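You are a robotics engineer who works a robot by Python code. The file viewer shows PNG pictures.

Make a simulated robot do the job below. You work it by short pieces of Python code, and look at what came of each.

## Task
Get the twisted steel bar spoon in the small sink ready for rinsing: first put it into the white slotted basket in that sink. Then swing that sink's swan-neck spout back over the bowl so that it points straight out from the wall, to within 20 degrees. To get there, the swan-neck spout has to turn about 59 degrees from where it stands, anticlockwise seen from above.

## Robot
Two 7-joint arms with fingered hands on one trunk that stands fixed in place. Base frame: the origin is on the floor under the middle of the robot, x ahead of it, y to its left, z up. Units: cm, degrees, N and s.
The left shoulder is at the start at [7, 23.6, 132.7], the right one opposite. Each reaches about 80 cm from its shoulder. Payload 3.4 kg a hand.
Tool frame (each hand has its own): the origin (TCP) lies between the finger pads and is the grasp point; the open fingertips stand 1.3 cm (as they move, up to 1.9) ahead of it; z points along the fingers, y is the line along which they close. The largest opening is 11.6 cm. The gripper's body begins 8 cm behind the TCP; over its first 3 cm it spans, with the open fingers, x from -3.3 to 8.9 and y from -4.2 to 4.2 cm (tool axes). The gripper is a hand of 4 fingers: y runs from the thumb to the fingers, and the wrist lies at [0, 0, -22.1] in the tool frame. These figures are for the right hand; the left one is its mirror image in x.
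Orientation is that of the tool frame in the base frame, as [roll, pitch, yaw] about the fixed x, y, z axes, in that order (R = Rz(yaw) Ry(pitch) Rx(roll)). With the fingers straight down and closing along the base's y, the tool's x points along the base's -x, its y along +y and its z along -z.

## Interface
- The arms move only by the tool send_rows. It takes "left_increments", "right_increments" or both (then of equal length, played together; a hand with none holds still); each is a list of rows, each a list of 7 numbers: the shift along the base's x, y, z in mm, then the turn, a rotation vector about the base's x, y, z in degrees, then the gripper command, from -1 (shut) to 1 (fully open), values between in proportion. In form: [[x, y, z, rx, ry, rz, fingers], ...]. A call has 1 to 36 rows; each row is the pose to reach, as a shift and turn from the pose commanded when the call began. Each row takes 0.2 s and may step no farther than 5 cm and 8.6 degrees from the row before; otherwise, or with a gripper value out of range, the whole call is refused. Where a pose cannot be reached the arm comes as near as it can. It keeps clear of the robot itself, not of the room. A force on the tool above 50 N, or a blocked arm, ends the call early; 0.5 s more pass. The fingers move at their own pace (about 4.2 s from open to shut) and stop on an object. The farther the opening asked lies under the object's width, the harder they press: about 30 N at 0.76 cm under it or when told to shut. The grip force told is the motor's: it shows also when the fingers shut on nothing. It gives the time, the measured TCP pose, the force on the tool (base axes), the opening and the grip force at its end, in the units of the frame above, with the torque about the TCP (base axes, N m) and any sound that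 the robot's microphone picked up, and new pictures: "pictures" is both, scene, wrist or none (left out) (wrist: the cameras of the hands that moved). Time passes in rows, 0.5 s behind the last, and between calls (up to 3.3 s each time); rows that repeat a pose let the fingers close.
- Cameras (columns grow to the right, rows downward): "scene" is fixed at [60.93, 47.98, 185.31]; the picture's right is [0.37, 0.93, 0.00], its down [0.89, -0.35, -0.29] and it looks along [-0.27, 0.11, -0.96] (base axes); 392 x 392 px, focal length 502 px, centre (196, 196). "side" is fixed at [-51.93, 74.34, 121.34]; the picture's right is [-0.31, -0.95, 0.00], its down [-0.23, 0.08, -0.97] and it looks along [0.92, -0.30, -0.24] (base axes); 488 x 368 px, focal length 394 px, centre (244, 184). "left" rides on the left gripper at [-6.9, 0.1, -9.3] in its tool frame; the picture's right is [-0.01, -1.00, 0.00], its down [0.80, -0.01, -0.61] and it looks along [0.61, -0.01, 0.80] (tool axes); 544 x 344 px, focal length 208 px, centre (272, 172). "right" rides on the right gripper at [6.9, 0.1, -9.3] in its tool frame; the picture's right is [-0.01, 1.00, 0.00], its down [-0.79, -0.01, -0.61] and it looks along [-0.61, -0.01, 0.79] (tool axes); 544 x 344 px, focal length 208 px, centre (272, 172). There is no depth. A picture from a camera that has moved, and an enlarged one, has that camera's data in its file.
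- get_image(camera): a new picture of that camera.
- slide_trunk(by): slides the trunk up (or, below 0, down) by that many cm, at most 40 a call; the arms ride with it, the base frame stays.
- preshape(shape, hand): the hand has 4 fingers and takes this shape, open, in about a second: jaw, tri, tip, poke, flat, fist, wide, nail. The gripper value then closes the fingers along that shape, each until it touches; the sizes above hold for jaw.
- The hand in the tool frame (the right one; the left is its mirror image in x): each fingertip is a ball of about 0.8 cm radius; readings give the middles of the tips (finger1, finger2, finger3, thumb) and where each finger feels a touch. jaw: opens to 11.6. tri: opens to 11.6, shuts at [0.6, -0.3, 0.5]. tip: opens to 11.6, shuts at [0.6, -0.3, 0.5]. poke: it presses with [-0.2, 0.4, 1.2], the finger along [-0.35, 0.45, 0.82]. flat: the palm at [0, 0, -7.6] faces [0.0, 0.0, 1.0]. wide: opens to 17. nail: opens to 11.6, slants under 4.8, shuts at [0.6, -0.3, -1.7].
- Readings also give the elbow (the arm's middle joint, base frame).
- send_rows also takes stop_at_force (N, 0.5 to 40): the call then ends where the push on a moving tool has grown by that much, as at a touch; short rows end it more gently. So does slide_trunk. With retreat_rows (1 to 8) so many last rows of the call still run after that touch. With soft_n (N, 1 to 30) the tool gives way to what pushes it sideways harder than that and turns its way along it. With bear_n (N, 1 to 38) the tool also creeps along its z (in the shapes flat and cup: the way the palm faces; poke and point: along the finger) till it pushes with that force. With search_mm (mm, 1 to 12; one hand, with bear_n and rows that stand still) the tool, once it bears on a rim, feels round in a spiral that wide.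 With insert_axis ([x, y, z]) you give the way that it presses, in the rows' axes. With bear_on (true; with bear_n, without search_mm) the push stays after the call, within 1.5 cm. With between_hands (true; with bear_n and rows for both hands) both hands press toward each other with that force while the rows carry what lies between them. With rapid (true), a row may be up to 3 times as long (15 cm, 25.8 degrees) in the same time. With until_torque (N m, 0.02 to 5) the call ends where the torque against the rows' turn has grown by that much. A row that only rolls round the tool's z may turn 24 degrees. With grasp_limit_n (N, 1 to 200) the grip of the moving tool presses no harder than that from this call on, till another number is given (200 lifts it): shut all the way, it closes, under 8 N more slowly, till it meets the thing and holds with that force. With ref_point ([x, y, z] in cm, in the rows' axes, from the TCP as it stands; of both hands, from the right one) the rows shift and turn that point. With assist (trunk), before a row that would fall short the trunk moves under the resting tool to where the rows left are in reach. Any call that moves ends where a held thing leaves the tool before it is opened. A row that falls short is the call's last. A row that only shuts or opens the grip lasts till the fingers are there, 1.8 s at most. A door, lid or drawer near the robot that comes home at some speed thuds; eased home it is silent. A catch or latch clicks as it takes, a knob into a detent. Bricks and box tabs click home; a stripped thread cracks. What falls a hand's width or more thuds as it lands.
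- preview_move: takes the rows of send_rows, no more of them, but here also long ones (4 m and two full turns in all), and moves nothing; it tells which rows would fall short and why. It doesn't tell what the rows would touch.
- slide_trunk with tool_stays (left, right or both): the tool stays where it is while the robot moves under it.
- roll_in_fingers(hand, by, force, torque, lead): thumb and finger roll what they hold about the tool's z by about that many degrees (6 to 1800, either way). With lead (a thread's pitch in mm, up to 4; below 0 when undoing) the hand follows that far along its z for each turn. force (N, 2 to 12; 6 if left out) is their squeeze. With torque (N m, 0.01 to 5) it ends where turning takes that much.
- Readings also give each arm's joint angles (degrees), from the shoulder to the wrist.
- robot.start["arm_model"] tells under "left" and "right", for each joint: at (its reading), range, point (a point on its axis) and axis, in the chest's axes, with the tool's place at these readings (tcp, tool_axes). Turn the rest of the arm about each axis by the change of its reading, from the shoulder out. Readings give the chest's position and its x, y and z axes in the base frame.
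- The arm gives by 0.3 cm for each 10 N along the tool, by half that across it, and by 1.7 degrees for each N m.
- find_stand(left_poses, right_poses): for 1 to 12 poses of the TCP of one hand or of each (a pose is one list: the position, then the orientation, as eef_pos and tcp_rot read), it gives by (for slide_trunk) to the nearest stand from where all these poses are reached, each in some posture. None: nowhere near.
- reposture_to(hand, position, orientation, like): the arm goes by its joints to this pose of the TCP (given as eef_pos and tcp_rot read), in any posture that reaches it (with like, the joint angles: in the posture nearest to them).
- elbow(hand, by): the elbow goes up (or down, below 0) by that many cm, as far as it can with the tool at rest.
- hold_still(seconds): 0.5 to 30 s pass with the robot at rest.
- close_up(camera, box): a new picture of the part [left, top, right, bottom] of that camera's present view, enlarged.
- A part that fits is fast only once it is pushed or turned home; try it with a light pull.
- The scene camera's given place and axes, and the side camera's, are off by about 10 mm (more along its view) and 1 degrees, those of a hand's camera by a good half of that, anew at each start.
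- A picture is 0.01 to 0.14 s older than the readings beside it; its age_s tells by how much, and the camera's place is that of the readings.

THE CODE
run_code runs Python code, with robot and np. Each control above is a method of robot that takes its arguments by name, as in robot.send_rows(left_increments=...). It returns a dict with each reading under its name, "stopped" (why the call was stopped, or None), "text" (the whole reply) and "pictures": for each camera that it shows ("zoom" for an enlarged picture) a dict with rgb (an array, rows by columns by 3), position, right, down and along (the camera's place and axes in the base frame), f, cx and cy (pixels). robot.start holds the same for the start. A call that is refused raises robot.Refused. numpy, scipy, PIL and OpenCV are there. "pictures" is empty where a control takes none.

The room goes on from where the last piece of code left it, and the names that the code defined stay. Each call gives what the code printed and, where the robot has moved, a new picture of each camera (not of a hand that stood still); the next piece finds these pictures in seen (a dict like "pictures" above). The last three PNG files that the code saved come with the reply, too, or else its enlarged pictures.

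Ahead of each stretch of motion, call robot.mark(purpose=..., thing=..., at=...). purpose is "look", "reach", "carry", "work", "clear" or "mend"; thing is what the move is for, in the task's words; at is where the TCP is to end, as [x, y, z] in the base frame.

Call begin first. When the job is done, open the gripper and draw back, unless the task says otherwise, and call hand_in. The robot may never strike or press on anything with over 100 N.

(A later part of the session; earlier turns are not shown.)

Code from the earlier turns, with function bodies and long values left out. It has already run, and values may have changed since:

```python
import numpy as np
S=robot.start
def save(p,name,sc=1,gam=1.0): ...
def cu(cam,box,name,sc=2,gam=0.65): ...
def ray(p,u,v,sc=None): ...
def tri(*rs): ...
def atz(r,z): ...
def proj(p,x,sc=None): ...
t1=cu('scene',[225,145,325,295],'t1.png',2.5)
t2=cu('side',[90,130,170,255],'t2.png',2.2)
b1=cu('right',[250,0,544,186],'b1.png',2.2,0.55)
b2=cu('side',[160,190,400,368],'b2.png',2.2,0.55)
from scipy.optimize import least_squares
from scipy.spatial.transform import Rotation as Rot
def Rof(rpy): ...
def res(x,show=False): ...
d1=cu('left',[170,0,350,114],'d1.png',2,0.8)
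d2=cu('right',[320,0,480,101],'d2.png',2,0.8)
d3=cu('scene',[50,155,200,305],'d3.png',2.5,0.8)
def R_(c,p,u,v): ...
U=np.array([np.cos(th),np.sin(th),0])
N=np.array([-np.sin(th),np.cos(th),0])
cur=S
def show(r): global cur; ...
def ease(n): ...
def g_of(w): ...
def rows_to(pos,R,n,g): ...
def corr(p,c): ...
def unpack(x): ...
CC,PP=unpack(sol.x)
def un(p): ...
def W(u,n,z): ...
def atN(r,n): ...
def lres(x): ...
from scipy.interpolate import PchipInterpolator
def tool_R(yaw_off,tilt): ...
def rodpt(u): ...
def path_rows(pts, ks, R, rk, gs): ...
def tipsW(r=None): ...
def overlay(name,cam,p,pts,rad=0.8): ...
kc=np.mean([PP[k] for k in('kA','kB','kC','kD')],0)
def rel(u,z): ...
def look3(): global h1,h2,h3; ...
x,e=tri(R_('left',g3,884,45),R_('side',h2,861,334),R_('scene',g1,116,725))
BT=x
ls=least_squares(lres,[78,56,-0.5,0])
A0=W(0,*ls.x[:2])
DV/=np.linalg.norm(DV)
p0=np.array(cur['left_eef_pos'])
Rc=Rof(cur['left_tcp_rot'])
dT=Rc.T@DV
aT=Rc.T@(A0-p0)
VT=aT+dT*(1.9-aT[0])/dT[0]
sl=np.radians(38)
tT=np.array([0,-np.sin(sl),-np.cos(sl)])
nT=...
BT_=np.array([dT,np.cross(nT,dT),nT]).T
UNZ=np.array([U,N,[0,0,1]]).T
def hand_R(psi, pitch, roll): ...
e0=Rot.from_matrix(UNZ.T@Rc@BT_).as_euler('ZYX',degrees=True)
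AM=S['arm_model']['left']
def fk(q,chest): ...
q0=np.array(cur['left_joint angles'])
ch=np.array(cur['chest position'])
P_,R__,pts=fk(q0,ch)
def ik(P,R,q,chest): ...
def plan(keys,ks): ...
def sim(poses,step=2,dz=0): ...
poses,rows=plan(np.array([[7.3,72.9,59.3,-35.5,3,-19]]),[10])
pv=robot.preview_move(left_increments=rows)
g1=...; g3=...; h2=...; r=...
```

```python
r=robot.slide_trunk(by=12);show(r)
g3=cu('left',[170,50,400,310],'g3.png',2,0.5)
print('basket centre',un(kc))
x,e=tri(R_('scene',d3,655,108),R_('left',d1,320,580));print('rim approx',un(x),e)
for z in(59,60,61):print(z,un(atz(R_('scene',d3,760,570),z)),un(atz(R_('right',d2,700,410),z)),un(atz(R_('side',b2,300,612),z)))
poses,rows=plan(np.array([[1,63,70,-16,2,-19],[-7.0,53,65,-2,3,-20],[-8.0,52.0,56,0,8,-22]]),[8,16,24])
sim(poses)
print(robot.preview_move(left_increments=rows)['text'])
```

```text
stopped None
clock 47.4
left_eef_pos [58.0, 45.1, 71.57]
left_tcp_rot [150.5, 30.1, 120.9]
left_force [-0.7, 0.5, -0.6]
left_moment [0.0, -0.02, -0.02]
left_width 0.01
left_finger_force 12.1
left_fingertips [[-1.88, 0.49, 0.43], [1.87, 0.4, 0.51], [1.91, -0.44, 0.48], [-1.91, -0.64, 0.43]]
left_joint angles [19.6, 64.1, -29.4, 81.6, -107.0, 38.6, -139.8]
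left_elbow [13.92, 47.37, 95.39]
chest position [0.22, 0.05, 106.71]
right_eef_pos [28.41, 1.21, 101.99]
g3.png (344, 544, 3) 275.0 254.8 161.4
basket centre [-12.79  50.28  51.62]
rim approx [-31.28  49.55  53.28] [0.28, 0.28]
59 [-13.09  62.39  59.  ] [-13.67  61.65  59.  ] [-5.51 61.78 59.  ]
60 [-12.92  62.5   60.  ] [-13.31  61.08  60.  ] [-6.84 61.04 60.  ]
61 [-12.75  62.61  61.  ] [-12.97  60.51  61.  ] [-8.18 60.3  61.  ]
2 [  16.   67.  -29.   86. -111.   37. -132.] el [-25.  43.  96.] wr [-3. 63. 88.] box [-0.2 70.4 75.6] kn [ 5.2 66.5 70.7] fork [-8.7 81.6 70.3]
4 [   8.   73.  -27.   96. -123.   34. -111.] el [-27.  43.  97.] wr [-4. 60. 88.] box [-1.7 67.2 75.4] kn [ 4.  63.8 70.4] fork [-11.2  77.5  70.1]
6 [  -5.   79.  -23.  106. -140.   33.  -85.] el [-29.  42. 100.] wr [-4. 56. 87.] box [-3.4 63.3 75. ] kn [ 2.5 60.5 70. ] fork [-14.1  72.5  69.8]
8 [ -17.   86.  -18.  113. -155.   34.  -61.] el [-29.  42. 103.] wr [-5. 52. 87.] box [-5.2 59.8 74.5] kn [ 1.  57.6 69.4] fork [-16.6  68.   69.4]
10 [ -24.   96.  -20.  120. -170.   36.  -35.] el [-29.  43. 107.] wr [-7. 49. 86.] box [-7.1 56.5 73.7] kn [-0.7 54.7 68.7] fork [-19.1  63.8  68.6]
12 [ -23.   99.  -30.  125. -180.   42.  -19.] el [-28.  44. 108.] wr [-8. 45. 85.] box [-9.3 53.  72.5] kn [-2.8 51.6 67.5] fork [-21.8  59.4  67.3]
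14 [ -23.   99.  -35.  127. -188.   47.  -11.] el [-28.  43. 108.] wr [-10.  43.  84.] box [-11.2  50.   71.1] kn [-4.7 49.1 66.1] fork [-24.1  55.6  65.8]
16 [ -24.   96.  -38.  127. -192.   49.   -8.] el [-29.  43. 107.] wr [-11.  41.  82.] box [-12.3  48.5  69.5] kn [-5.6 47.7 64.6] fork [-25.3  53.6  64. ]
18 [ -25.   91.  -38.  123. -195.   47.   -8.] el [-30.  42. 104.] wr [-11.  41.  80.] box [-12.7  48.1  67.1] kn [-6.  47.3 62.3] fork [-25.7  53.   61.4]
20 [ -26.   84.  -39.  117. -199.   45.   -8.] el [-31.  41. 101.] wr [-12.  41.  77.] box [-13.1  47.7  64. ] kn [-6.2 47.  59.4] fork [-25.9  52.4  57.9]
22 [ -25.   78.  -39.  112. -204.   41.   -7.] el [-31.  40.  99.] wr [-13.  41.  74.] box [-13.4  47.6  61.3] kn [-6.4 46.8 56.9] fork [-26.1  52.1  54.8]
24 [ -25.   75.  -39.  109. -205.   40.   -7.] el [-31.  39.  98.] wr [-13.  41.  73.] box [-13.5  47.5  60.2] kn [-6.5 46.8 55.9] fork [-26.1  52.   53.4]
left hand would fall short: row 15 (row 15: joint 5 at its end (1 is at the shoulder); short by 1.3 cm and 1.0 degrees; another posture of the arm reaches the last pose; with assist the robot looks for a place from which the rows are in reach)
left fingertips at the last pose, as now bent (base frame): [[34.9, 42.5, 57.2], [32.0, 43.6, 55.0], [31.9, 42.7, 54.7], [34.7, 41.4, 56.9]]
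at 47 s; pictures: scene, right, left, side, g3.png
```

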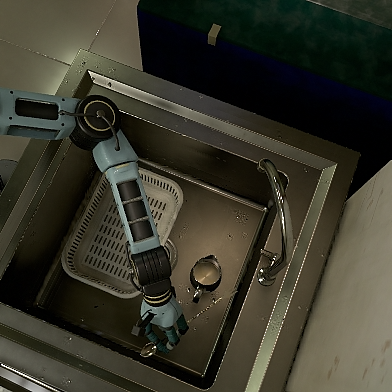

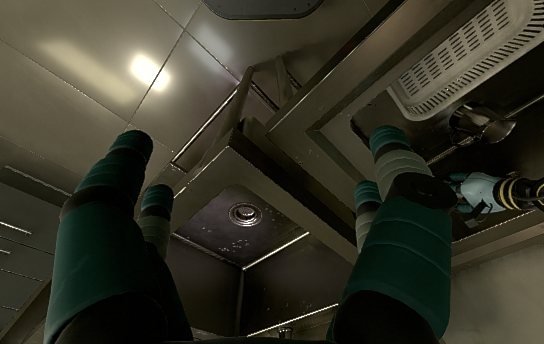

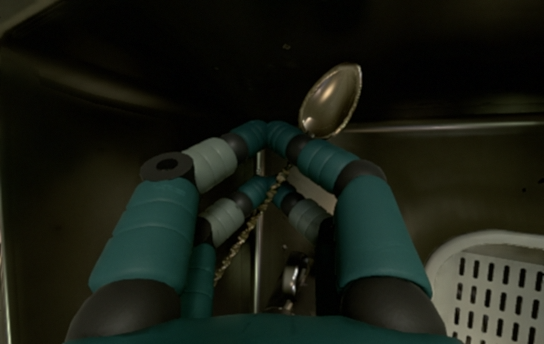

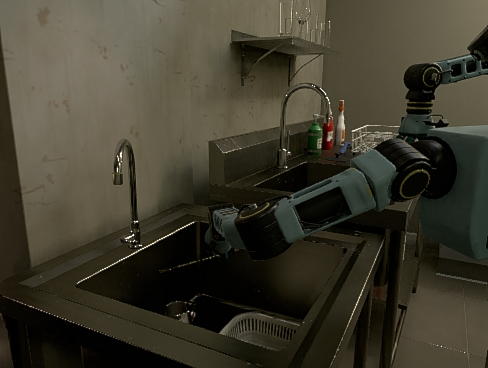

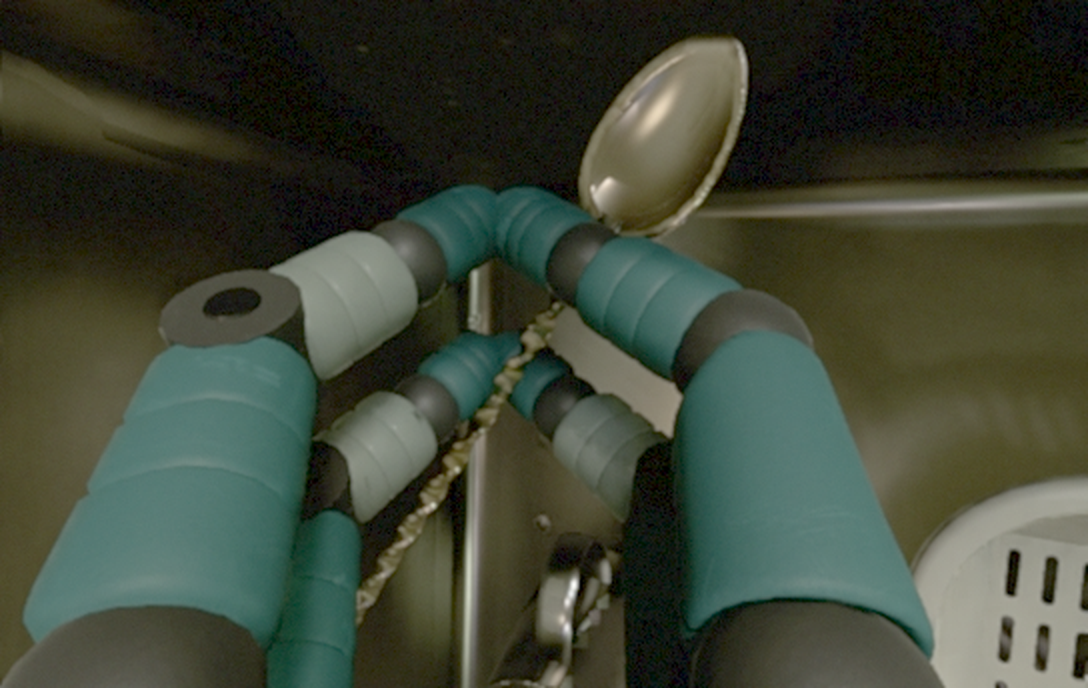

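```python
for psi,rl,n in[(-10,-24,53),(-15,-25,52.3),(-18,-26,51.5)]:
    keys=np.array([[0.5,62,70,(-35.5+psi)/2,3,-21],[-7.6,n+0.5,64,psi-1,4,rl],[-8.1,n,56.6,psi,7,rl-3]])
    poses,rows=plan(keys,[8,16,24]);print(psi,rl,n)
    sim(poses,8)
    print(robot.preview_move(left_increments=rows)['text'].split('\n')[0])
```

```text
-10 -24 53
8 [ -15.   94.  -25.  114. -153.   24.  -60.] el [-29.  43. 107.] wr [-7. 53. 87.] box [-6.  59.8 74.6] kn [-0.1 56.6 69.6] fork [-16.4  69.1  69. ]
16 [  -6.   98.  -56.  122. -196.   33.   -9.] el [-30.  42. 108.] wr [-13.  44.  82.] box [-13.6  50.2  68.7] kn [-7.1 48.1 63.9] fork [-25.5  57.   62.7]
24 [  -7.   84.  -57.  107. -204.   27.   -6.] el [-30.  41. 101.] wr [-15.  44.  75.] box [-14.2  50.   61.2] kn [-7.6 47.6 56.9] fork [-26.   56.2  54.4]
every row is in reach
-15 -25 52.3
8 [ -13.   95.  -27.  113. -151.   21.  -64.] el [-29.  43. 107.] wr [-8. 53. 87.] box [-6.1 60.  74.6] kn [-0.4 56.6 69.6] fork [-16.   69.8  69. ]
16 [  -1.   99.  -63.  122. -199.   29.  -11.] el [-30.  42. 108.] wr [-14.  44.  82.] box [-13.8  50.2  68.8] kn [-7.6 47.4 64. ] fork [-25.2  57.8  62.7]
24 [  -2.   85.  -64.  107. -208.   23.   -5.] el [-30.  42. 102.] wr [-15.  44.  75.] box [-14.4  49.9  61.3] kn [-8.  46.9 57. ] fork [-25.6  57.   54.4]
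every row is in reach
-18 -26 51.5
8 [ -13.   95.  -28.  112. -149.   20.  -66.] el [-29.  43. 107.] wr [-8. 53. 87.] box [-6.2 60.2 74.6] kn [-0.5 56.6 69.6] fork [-15.8  70.2  69. ]
16 [   3.   99.  -67.  123. -200.   26.  -13.] el [-30.  42. 108.] wr [-15.  44.  82.] box [-13.9  49.8  68.9] kn [-7.9 46.6 64.1] fork [-24.9  57.9  62.7]
24 [   2.   86.  -69.  108. -210.   21.   -5.] el [-30.  42. 102.] wr [-16.  44.  75.] box [-14.5  49.5  61.4] kn [-8.3 46.1 57.1] fork [-25.4  57.1  54.4]
every row is in reach
at 47 s; pictures: scene, side
```

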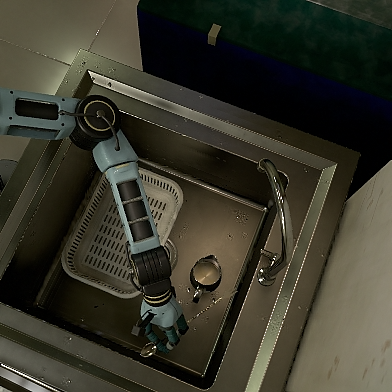

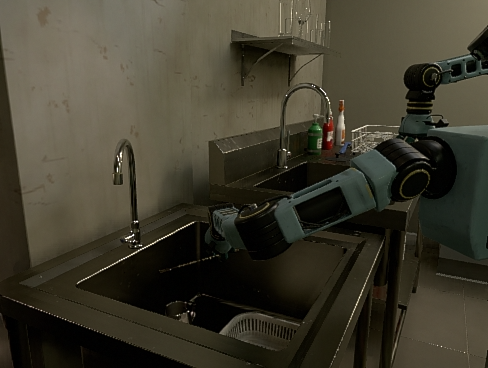

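```python
def ik5(P,R,q,chest,j5):
    def er(qq):
        a,b,_=fk(qq,chest);return np.r_[a-P,30*Rot.from_matrix(b@R.T).as_rotvec(),qq[4]-j5]
    s=least_squares(er,q);return s.x,s.cost
ch=np.array(cur['chest position'])
for key in([-7.6,53,64,-13,4,-25],[-8.1,52.7,56.6,-12,7,-28],[-8.1,52.7,54.4,-12,9,-44]):
    R=hand_R(*key[3:]);P=UNZ@np.array(key[:3])-R@VT
    for j5 in(-164,-155,-145):
        q,c=ik5(P,R,np.array([-10,80,-30,110,j5,25,-40.]),ch,j5);pts=fk(q,ch)[2]
        e,w=un(pts[3]),un(pts[5]);seg=w+np.linspace(0,1,40)[:,None]*(e-w)
        print(key[2],q.round(0),round(c,3),'el',e.round(0),'wr',w.round(0),'rim dist',np.min(np.hypot(seg[:,1]-35.5,seg[:,2]-78.8)).round(1))
```

```text
64 [ -66.   62.   20.  122. -164.   31.  -71.] 0.0 el [-36.  32.  99.] wr [-14.  44.  82.] rim dist 8.6
64 [ -58.   50.   20.  122. -155.   35.  -91.] 0.0 el [-36.  28.  96.] wr [-14.  44.  82.] rim dist 7.8
64 [ -43.   19.   27.  121. -145.   51. -131.] 0.025 el [-29.  18.  86.] wr [-14.  44.  82.] rim dist 4.5
56.6 [ -48.   58.    0.  106. -164.   22.  -73.] 0.0 el [-34.  32.  95.] wr [-15.  44.  75.] rim dist 5.6
56.6 [ -47.   51.    4.  106. -155.   24.  -89.] 0.0 el [-34.  30.  93.] wr [-15.  44.  75.] rim dist 4.5
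56.6 [ -45.   38.   11.  106. -145.   30. -112.] 0.0 el [-33.  25.  90.] wr [-15.  44.  75.] rim dist 2.4
54.4 [  62.   80. -128.   95. -164.    4.  -33.] 0.0 el [-26.  44. 102.] wr [-15.  50.  74.] rim dist 13.4
54.4 [  58.   80. -123.   95. -155.    5.  -43.] 0.0 el [-27.  44. 102.] wr [-15.  50.  74.] rim dist 13.3
54.4 [  52.   81. -116.   95. -145.    5.  -54.] 0.0 el [-27.  44. 102.] wr [-15.  50.  74.] rim dist 13.2
at 47 s; pictures: none, as the robot has not moved
```

```python
for dz in(0,8):
  for key in([-7.6,54.5,65,-10,5,-25],[-8.1,54.3,61.5,-9,12,-28],[-8.1,54.0,59,-9,12,-32],[-8.1,53.7,56.6,-9,11,-36],[-8.1,53.5,54.4,-9,9,-40]):
    R=hand_R(*key[3:]);P=UNZ@np.array(key[:3])-R@VT
    for j5 in(-163,-154):
        q,c=ik5(P,R,np.array([-30,70,-10,110,j5,20,-70.]),ch+[0,0,dz],j5);pts=fk(q,ch+[0,0,dz])[2]
        e,w=un(pts[3]),un(pts[5]);seg=w+np.linspace(0,1,40)[:,None]*(e-w)
        print(dz,key[2],q.round(0),round(c,3),'el',e.round(0),'wr',w.round(0),'rim dist',np.min(np.hypot(seg[:,1]-35.5,seg[:,2]-78.8)).round(1))
```

```text
0 65 [ -68.   65.   24.  121. -163.   31.  -66.] 0.0 el [-36.  33. 100.] wr [-14.  45.  83.] rim dist 10.2
0 65 [ -59.   53.   22.  121. -154.   35.  -86.] 0.0 el [-36.  29.  96.] wr [-14.  45.  83.] rim dist 9.3
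0 61.5 [ -64.   66.   16.  112. -163.   18.  -61.] 0.0 el [-35.  34. 100.] wr [-16.  46.  79.] rim dist 9.3
0 61.5 [ -61.   61.   16.  112. -154.   20.  -74.] 0.0 el [-35.  32.  98.] wr [-16.  46.  79.] rim dist 8.8
0 59 [ -57.   73.    4.  107. -163.   15.  -55.] 0.0 el [-33.  37. 100.] wr [-16.  47.  77.] rim dist 9.9
0 59 [ -55.   69.    6.  107. -154.   16.  -67.] 0.0 el [-34.  35.  99.] wr [-16.  47.  77.] rim dist 9.5
0 56.6 [ -37.   79.  -20.  102. -163.   12.  -48.] 0.0 el [-31.  39. 100.] wr [-15.  48.  76.] rim dist 10.8
0 56.6 [ -41.   76.  -14.  102. -154.   13.  -60.] 0.0 el [-32.  39.  99.] wr [-15.  48.  76.] rim dist 10.5
0 54.4 [  14.   81.  -75.   96. -163.   10.  -40.] 0.0 el [-29.  42. 100.] wr [-15.  49.  74.] rim dist 12.0
0 54.4 [   0.   80.  -59.   96. -154.   11.  -51.] 0.0 el [-29.  42. 100.] wr [-15.  49.  74.] rim dist 11.7
8 65 [ -44.   50.    3.  106. -163.   27.  -84.] 0.0 el [-33.  29. 100.] wr [-14.  45.  83.] rim dist 9.8
8 65 [ -42.   37.   10.  106. -154.   32. -105.] 0.0 el [-32.  25.  97.] wr [-14.  45.  83.] rim dist 8.8
8 61.5 [ -39.   57.   -8.   95. -163.   13.  -72.] 0.0 el [-33.  33. 101.] wr [-16.  46.  79.] rim dist 9.2
8 61.5 [ -39.   53.   -5.   95. -154.   14.  -84.] 0.0 el [-33.  31. 100.] wr [-16.  46.  79.] rim dist 8.9
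8 59 [ -28.   62.  -24.   89. -163.    9.  -64.] 0.0 el [-31.  35. 101.] wr [-16.  47.  77.] rim dist 9.8
8 59 [ -29.   60.  -20.   89. -154.   10.  -75.] 0.0 el [-31.  35. 101.] wr [-16.  47.  77.] rim dist 9.5
8 56.6 [ -11.   65.  -45.   82. -163.    6.  -55.] 0.0 el [-29.  38. 101.] wr [-15.  48.  76.] rim dist 10.5
8 56.6 [ -14.   64.  -41.   82. -154.    7.  -66.] 0.0 el [-29.  38. 101.] wr [-15.  48.  76.] rim dist 10.4
8 54.4 [   9.   65.  -71.   75. -163.    4.  -46.] 0.0 el [-26.  41. 101.] wr [-15.  49.  74.] rim dist 11.6
8 54.4 [   7.   65.  -68.   75. -154.    4.  -56.] 0.0 el [-26.  40. 101.] wr [-15.  49.  74.] rim dist 11.5
at 47 s; pictures: none, as the robot has not moved
```

```python
keys=np.array([[0.3,63,70,-22,3,-20],[-7.0,54.8,65,-10,6,-24],[-7.7,54.2,61.0,-9,12,-28]])
poses,rows=plan(keys,[9,18,24])
pv=robot.preview_move(left_increments=rows);print(pv['text'].split('\n')[0])
if 'every row is in reach' in pv['text']:
    robot.mark(purpose='carry',thing='twisted steel bar spoon',at=list(map(float,W(-6.3,53.8,54.6).round(1))))
    r=robot.send_rows(left_increments=rows);show(r);print(un(np.array(r['left_elbow'])))
    g1=cu('scene',[50,150,210,310],'g1.png',2.5,0.65)
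    g3=cu('left',[100,30,450,344],'g3.png',2,0.6)
    h2=cu('side',[190,220,370,360],'h2.png',2,0.5)
```

```text
every row is in reach
stopped None
clock 53.2
left_eef_pos [34.71, 43.5, 61.27]
left_tcp_rot [163.8, 34.3, 152.7]
left_force [0.8, -0.4, -0.9]
left_moment [-0.04, -0.03, 0.01]
left_width 0.01
left_finger_force 12.1
left_fingertips [[-1.88, 0.49, 0.43], [1.87, 0.4, 0.51], [1.91, -0.44, 0.48], [-1.91, -0.64, 0.43]]
left_joint angles [-44.8, 31.0, 22.2, 112.4, -135.6, 38.7, -121.8]
left_elbow [-7.29, 38.77, 88.67]
chest position [0.15, 0.11, 106.77]
right_eef_pos [28.39, 1.23, 101.97]
[-32.45  22.43  88.67]
g1.png (392, 392, 3) 1230.5 357.7 112.7
g3.png (344, 544, 3) 227.7 268.7 155.6
h2.png (368, 488, 3) 1036.8 149.4 -94.6
at 53 s; pictures: scene, left, side, g1.png, g3.png, h2.png
```

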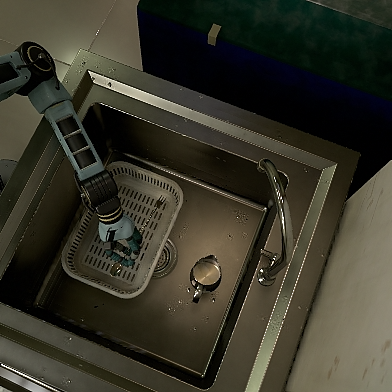

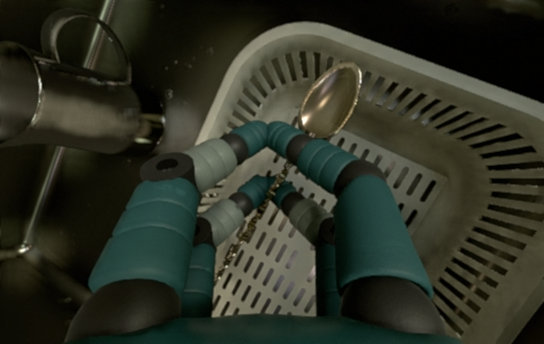

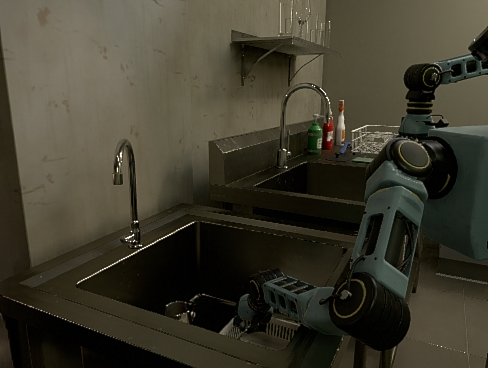

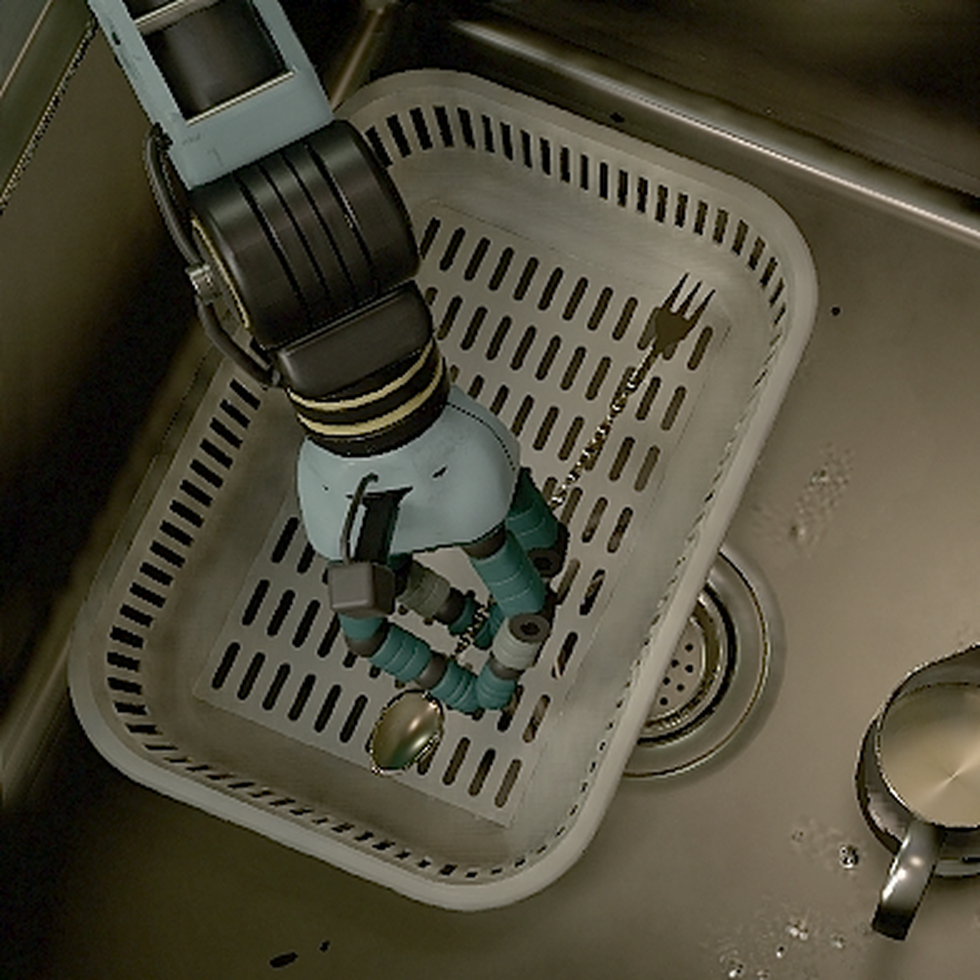

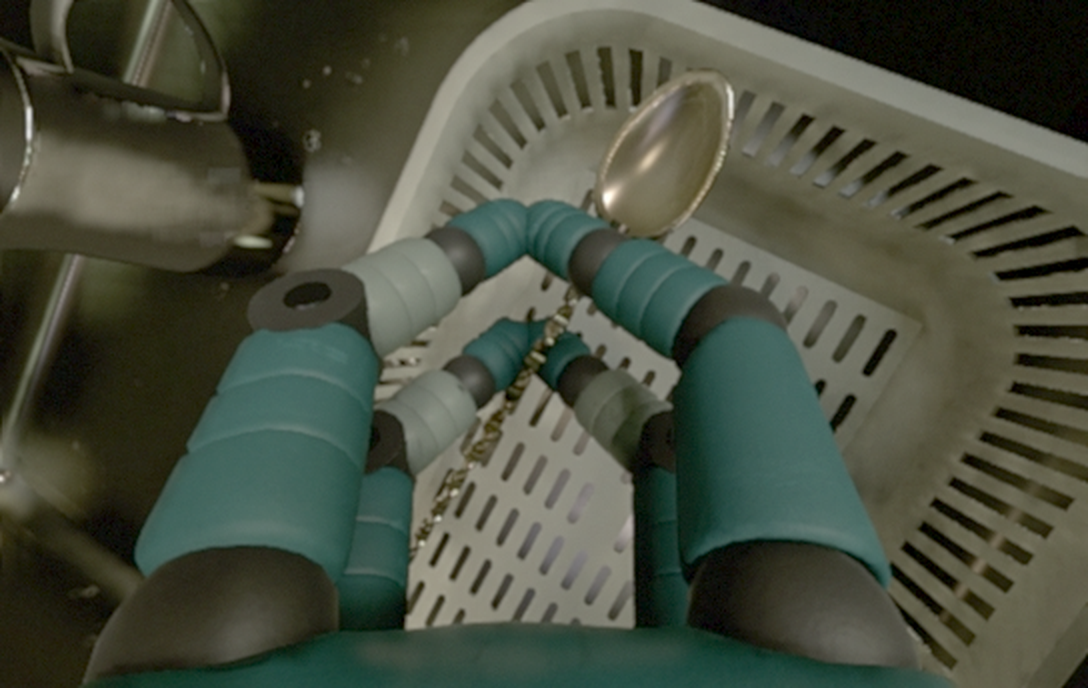

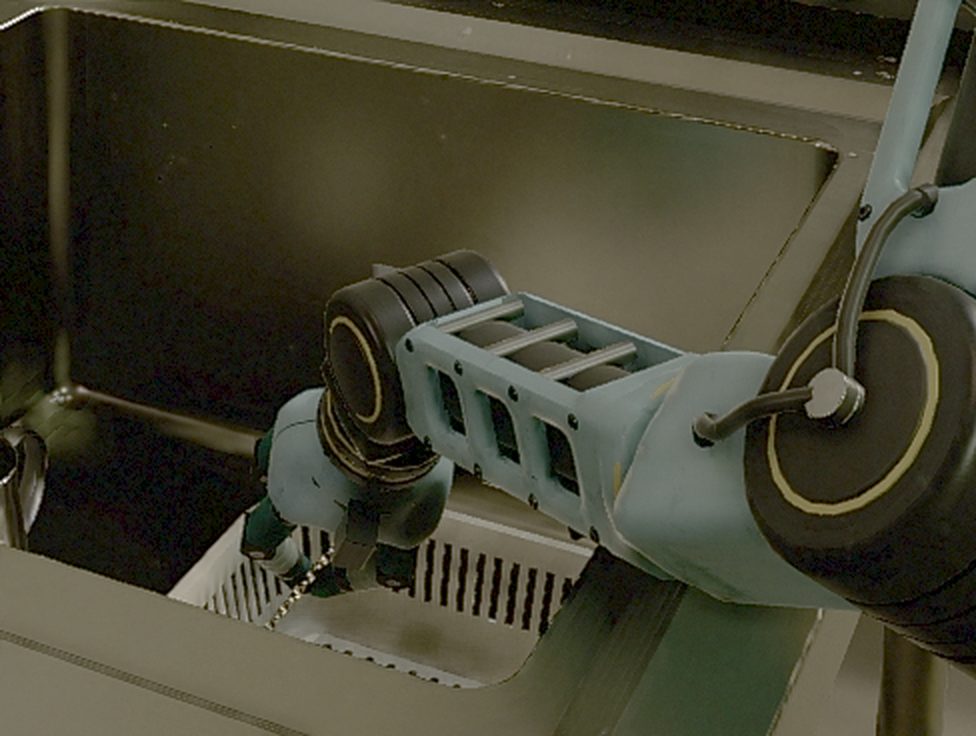

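```python
def rimdist():
    e=un(np.array(cur['left_elbow']));w=un(np.array(cur['left_eef_pos'])+Rof(cur['left_tcp_rot'])@np.array([0,0,-22.1]))
    seg=w+np.linspace(0,1,60)[:,None]*(e-w)
    d=min(np.min(np.hypot(seg[:,1]-35.5,seg[:,2]-78.8)),np.min(np.hypot(seg[:,1]-30.8,seg[:,2]-80.2)))
    print('elbow',e,'wrist',w,'rim',round(float(d),1));return d
rimdist()
r=robot.elbow(hand='left',by=11);show(r);rimdist()
poses,rows=plan(np.array([[-7.9,53.7,57.3,-9,11,-36]]),[8])
pv=robot.preview_move(left_increments=rows);print(pv['text'].split('\n')[0])
if 'every row is in reach' in pv['text'] and rimdist()>7.5:
    r=robot.send_rows(left_increments=rows,stop_at_force=6);show(r);rimdist()
g1=cu('scene',[50,150,210,310],'g1.png',2.5,0.65)
g3=cu('left',[100,30,450,344],'g3.png',2,0.6)
h2=cu('side',[190,220,370,360],'h2.png',2,0.5)
```

```text
elbow [-32.45  22.43  88.67] wrist [-15.49  45.87  78.8 ] rim 4.0
stopped None
clock 54.8
left_eef_pos [34.71, 43.47, 61.22]
left_tcp_rot [164.1, 34.3, 153.0]
left_force [0.6, -0.2, -0.8]
left_moment [-0.01, -0.03, -0.01]
left_width 0.01
left_finger_force 12.2
left_fingertips [[-1.88, 0.49, 0.43], [1.87, 0.4, 0.51], [1.91, -0.44, 0.48], [-1.91, -0.64, 0.43]]
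left_joint angles [-61.2, 65.5, 13.6, 112.4, -162.5, 19.4, -62.5]
left_elbow [-1.03, 48.77, 99.17]
chest position [0.17, 0.14, 106.75]
right_eef_pos [28.38, 1.23, 101.97]
elbow [-35.04  33.94  99.17] wrist [-15.47  45.9   78.78] rim 9.0
every row is in reach
elbow [-35.04  33.94  99.17] wrist [-15.47  45.9   78.78] rim 9.0
stopped None
clock 57.3
left_eef_pos [34.24, 43.06, 57.61]
left_tcp_rot [172.0, 30.3, 155.6]
left_force [-0.2, -0.1, -0.7]
left_moment [-0.03, 0.0, 0.0]
left_width 0.01
left_finger_force 12.3
left_fingertips [[-1.88, 0.49, 0.43], [1.87, 0.4, 0.51], [1.91, -0.44, 0.48], [-1.91, -0.64, 0.43]]
left_joint angles [-48.3, 72.2, -2.3, 104.3, -144.8, 16.1, -72.5]
left_elbow [2.23, 49.69, 99.02]
chest position [0.19, 0.15, 106.77]
right_eef_pos [28.4, 1.23, 101.97]
elbow [-33.37  36.89  99.02] wrist [-15.24  47.98  76.51] rim 10.2
g1.png (392, 392, 3) 1230.5 357.7 112.7
g3.png (344, 544, 3) 227.7 268.7 155.6
h2.png (368, 488, 3) 1036.8 149.4 -94.6
at 57 s; pictures: scene, left, side, g1.png, g3.png, h2.png
```

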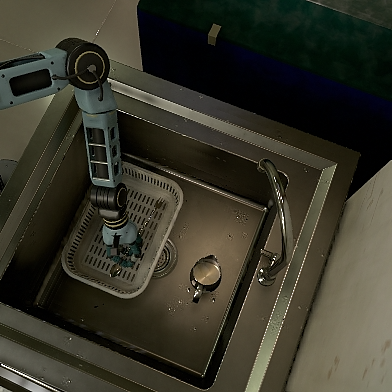

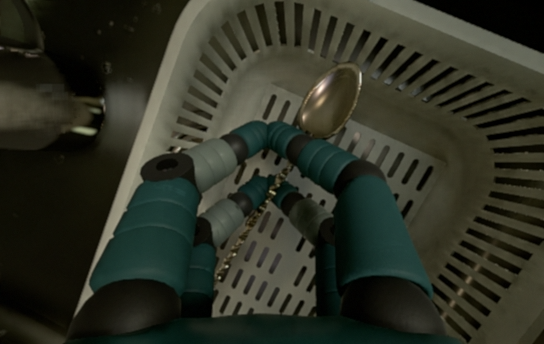

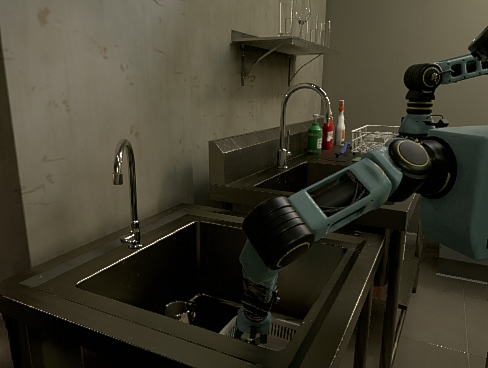

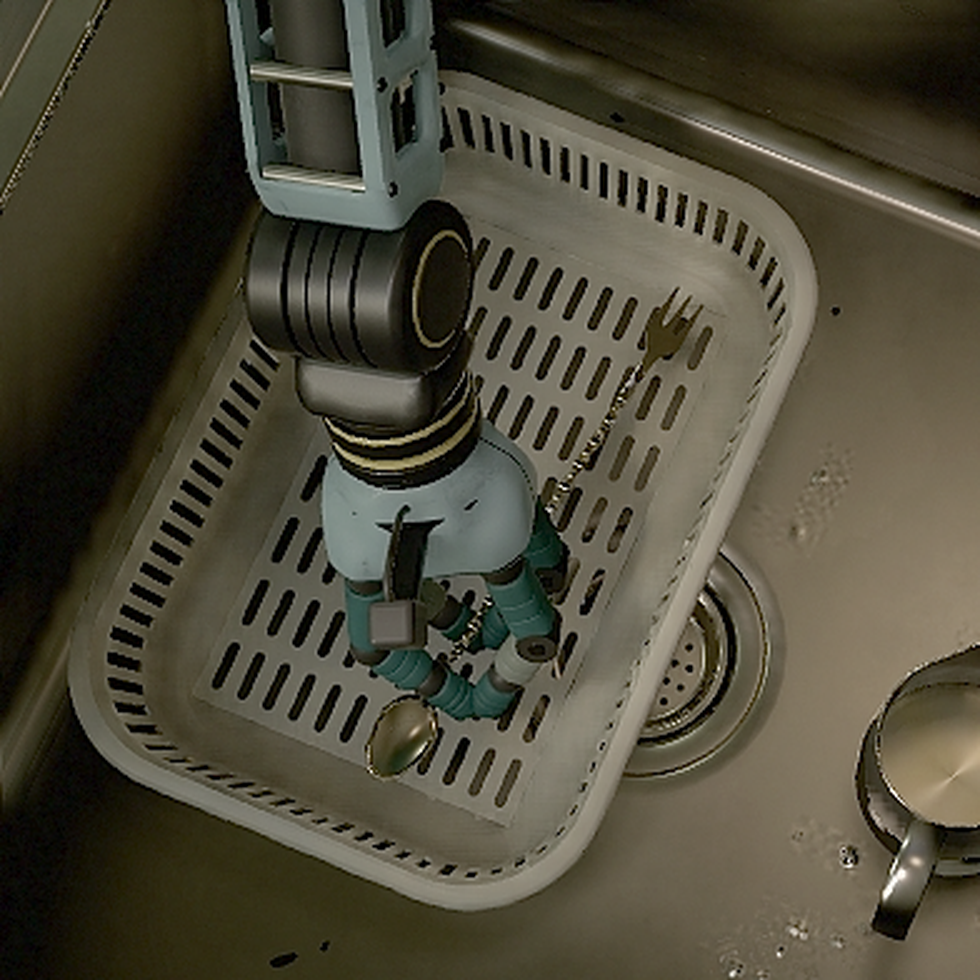

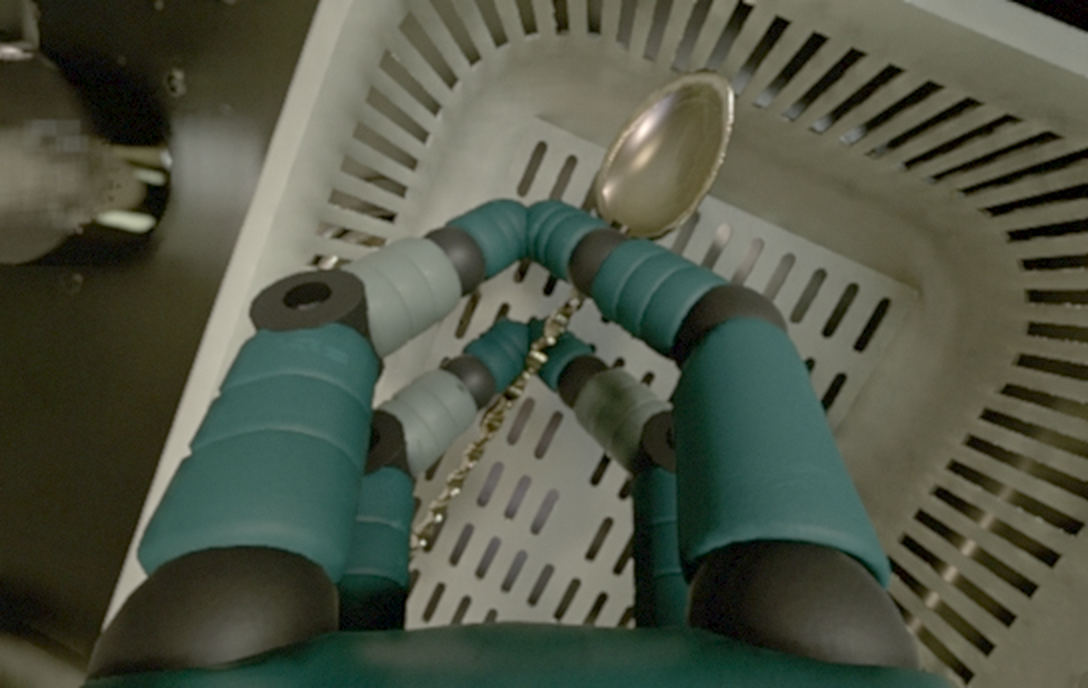

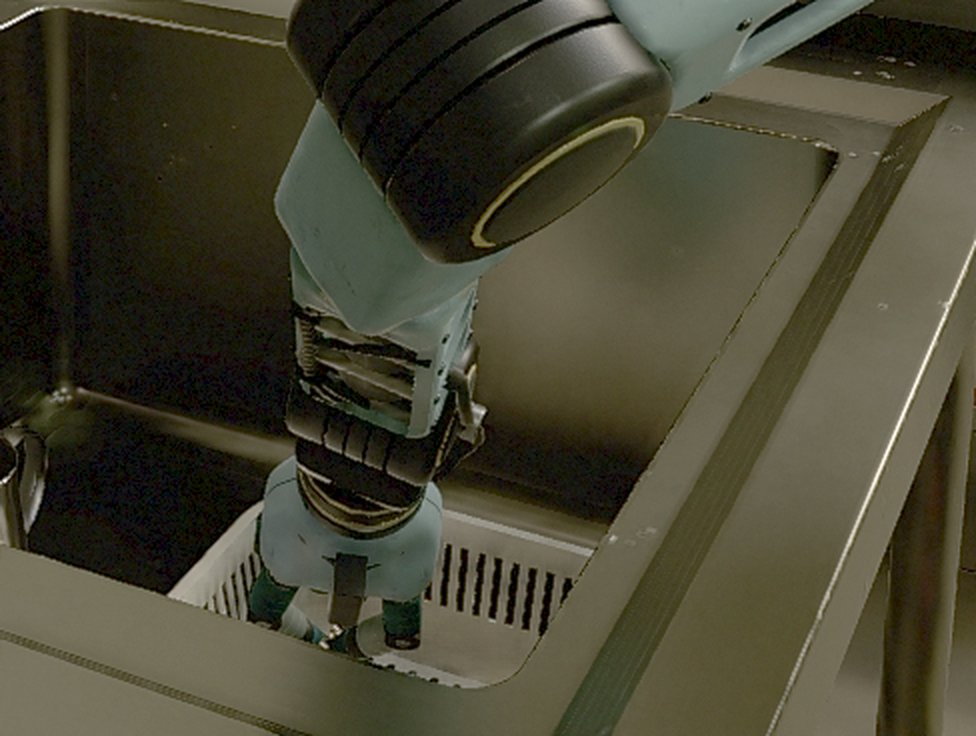

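```python
zz=[]
for rs in([R_('left',g3,532,168),R_('scene',d3,541,803),R_('right',d2,382,493)],[R_('left',g3,872,325),R_('scene',d3,239,677)]):
    x,e=tri(*rs);print(un(x),e);zz.append(x[2])
zf=float(np.clip(np.mean(zz),51.5,52.1))
R=hand_R(-9,8.3,-45);low=(R@(np.array([1.9,-0.5,0.5])-VT))[2]-1.0;print('lowest rel V',low)
poses,rows=plan(np.array([[-8.0,52.6,zf-low+0.3,-9,8.3,-45]]),[8])
pv=robot.preview_move(left_increments=rows);print(pv['text'].split('\n')[0])
if 'every row is in reach' in pv['text']:
    r=robot.send_rows(left_increments=rows,stop_at_force=4);show(r);rimdist();print([un(t) for t in tipsW()])
    robot.mark(purpose='clear',thing='twisted steel bar spoon',at=cur['left_eef_pos'])
    r=robot.send_rows(left_increments=[[0,0,0,0,0,0,float(g_of(w))] for w in(0.4,0.8,1.2,1.6,2.0,2.4,2.8,3.2,3.6,4.0)]);show(r)
g1=cu('scene',[50,150,210,310],'g1.png',2.5,0.65)
g3=cu('left',[100,30,450,344],'g3.png',2,0.6)
```

```text
[-2.05 57.03 51.77] [0.08, 0.04, 0.05]
[-2.1  43.49 52.13] [0.06, 0.06]
lowest rel V -2.4399129153161647
every row is in reach
stopped None
clock 59.4
left_eef_pos [33.47, 42.41, 54.31]
left_tcp_rot [178.7, 23.3, 156.9]
left_force [0.0, -0.5, -1.1]
left_moment [-0.03, -0.01, -0.02]
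left_width 0.01
left_finger_force 11.7
left_fingertips [[-1.88, 0.49, 0.43], [1.87, 0.4, 0.51], [1.91, -0.44, 0.48], [-1.91, -0.64, 0.43]]
left_joint angles [-23.6, 75.5, -28.3, 97.0, -119.6, 19.1, -91.6]
left_elbow [6.31, 49.64, 98.34]
chest position [0.2, 0.15, 106.77]
right_eef_pos [28.4, 1.24, 101.97]
elbow [-30.43  39.72  98.34] wrist [-13.98  50.    74.6 ] rim 11.6
[array([-4.46, 54.85, 54.67]), array([-7.6 , 53.51, 53.11]), array([-7.33, 52.71, 53.1 ]), array([-4.01, 53.81, 54.66])]
stopped None
clock 64.0
left_eef_pos [33.48, 42.41, 54.32]
left_tcp_rot [178.7, 23.1, 156.7]
left_force [0.2, -0.7, -1.1]
left_moment [0.0, 0.01, 0.0]
left_width 3.83
left_finger_force 0.0
left_fingertips [[-1.89, 2.81, 0.57], [1.92, 2.78, 0.48], [1.87, -2.76, 0.56], [-1.91, -2.76, 0.51]]
left_joint angles [-23.6, 75.4, -28.2, 97.1, -119.7, 19.2, -91.5]
left_elbow [6.31, 49.64, 98.34]
chest position [0.19, 0.15, 106.77]
right_eef_pos [28.39, 1.23, 101.97]
g1.png (392, 392, 3) 1230.5 357.7 112.7
g3.png (344, 544, 3) 227.7 268.7 155.6
at 64 s; pictures: scene, left, side, g1.png, g3.png
```

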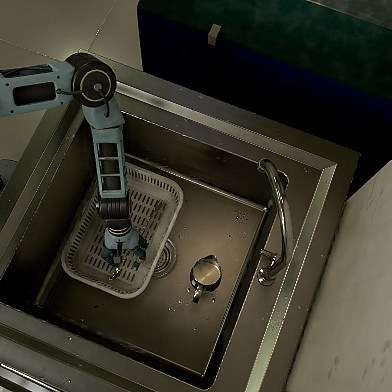

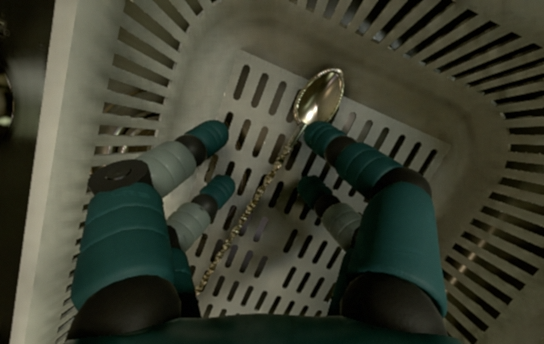

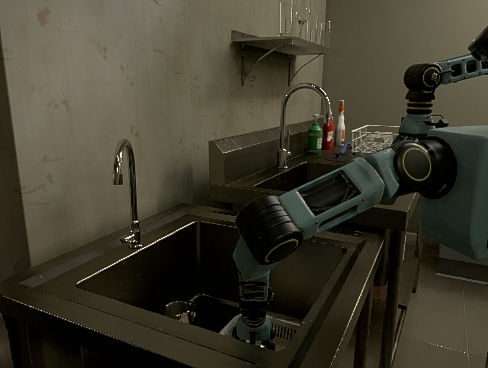

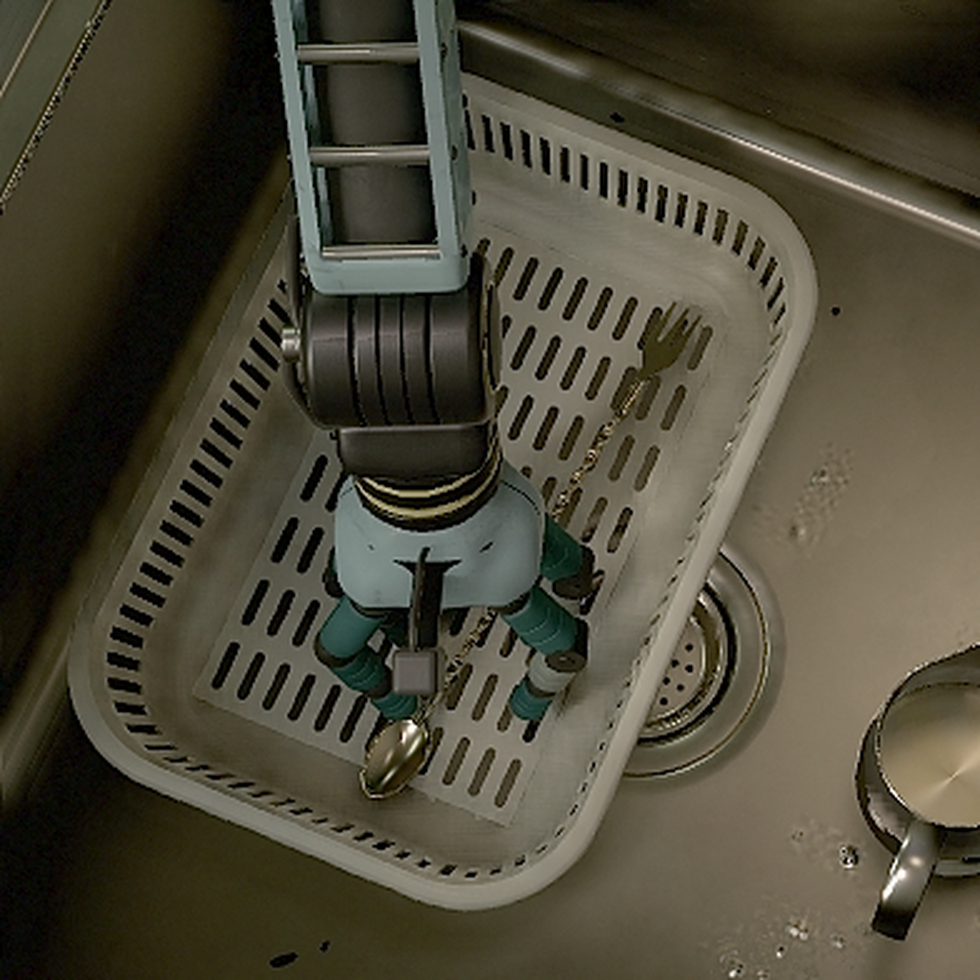

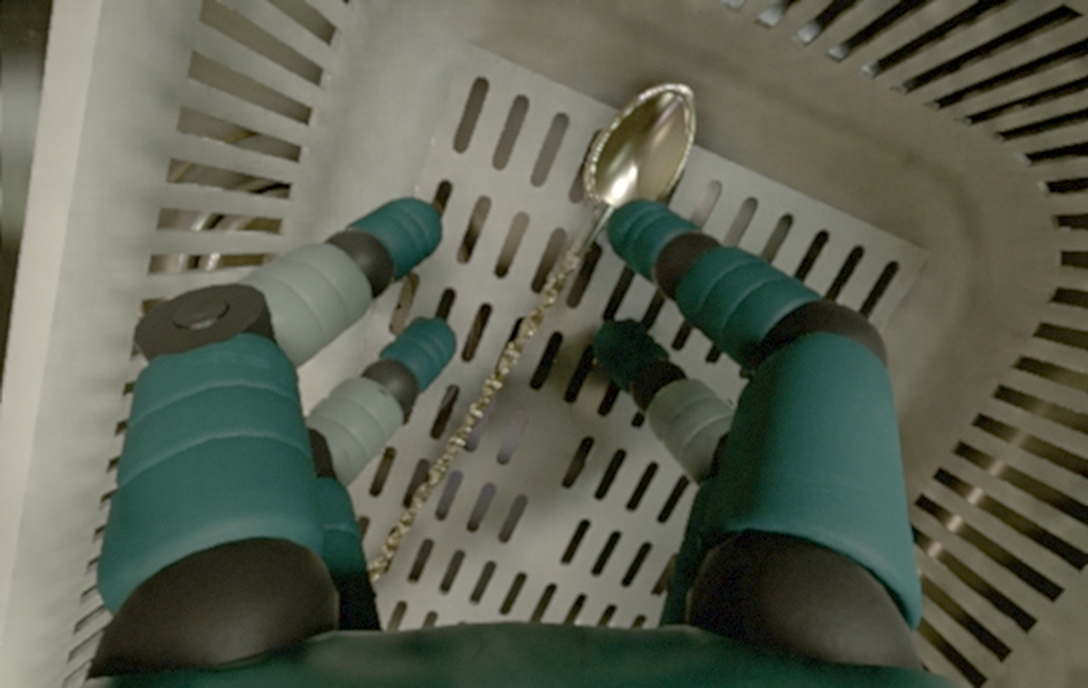

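```python
t3=cu('side',[100,132,150,192],'t3.png',2.2,0.65)
# centre-line points in scene (t1) and side (t2)
CL=[R_('scene',t1,*p) for p in[(468,165),(497,230),(522,310),(548,420),(566,540),(572,650)]]+[R_('side',t2,*p) for p in[(458,250),(461,190),(470,130),(500,80),(535,140),(547,220),(553,330),(559,450),(564,570)]]+[R_('scene',t1,470,835),R_('scene',t1,520,795),R_('right',b1,1100,660),R_('right',b1,1180,706)]
def curve(x):
    ax,ay,ph,r_,zc=x;e=np.array([np.cos(ph),np.sin(ph),0]);b=np.array([ax,ay,0]);Z=np.array([0,0,1.])
    a=np.linspace(0,np.pi,600)[:,None]
    return np.vstack([b+Z*np.linspace(80,zc,500)[:,None],b+e*r_*(1-np.cos(a))+Z*(zc+r_*np.sin(a)),b+e*2*r_+Z*np.linspace(zc,100,80)[:,None]])
def cres(x):
    C=curve(x);o=[np.min(np.linalg.norm(np.cross(C-o,d),axis=1)) for o,d in CL]
    return np.r_[o,(x[:2]-PP['tapb'][:2])*.7,(C[-1][:2]-PP['noz'][:2])*.7]
cs=least_squares(cres,[53.86,69.87,np.radians(169),8.8,101.5],diff_step=1e-4);print(cs.x.round(2),np.degrees(cs.x[2]),cs.fun.round(2))
for nm,cam,p in(('t1.png','scene',t1),('t3.png','side',t3)):
    save(p,nm,p['sc'],0.65);overlay(nm,cam,p,curve(cs.x)[::50],1.0)
```

```text
t3.png (368, 488, 3) 2419.3 973.9 318.9
[53.92 69.67  2.93  8.89 99.68] 167.92557988376495 [ 0.03  0.04  0.08  0.1   0.13  0.15  0.06  0.1   0.11  0.02  0.09  0.05
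  0.03  0.09  0.19  0.02  0.06  0.05  0.04  0.05 -0.14 -0.04  0.11]
at 64 s; pictures: t1.png, t3.png
```

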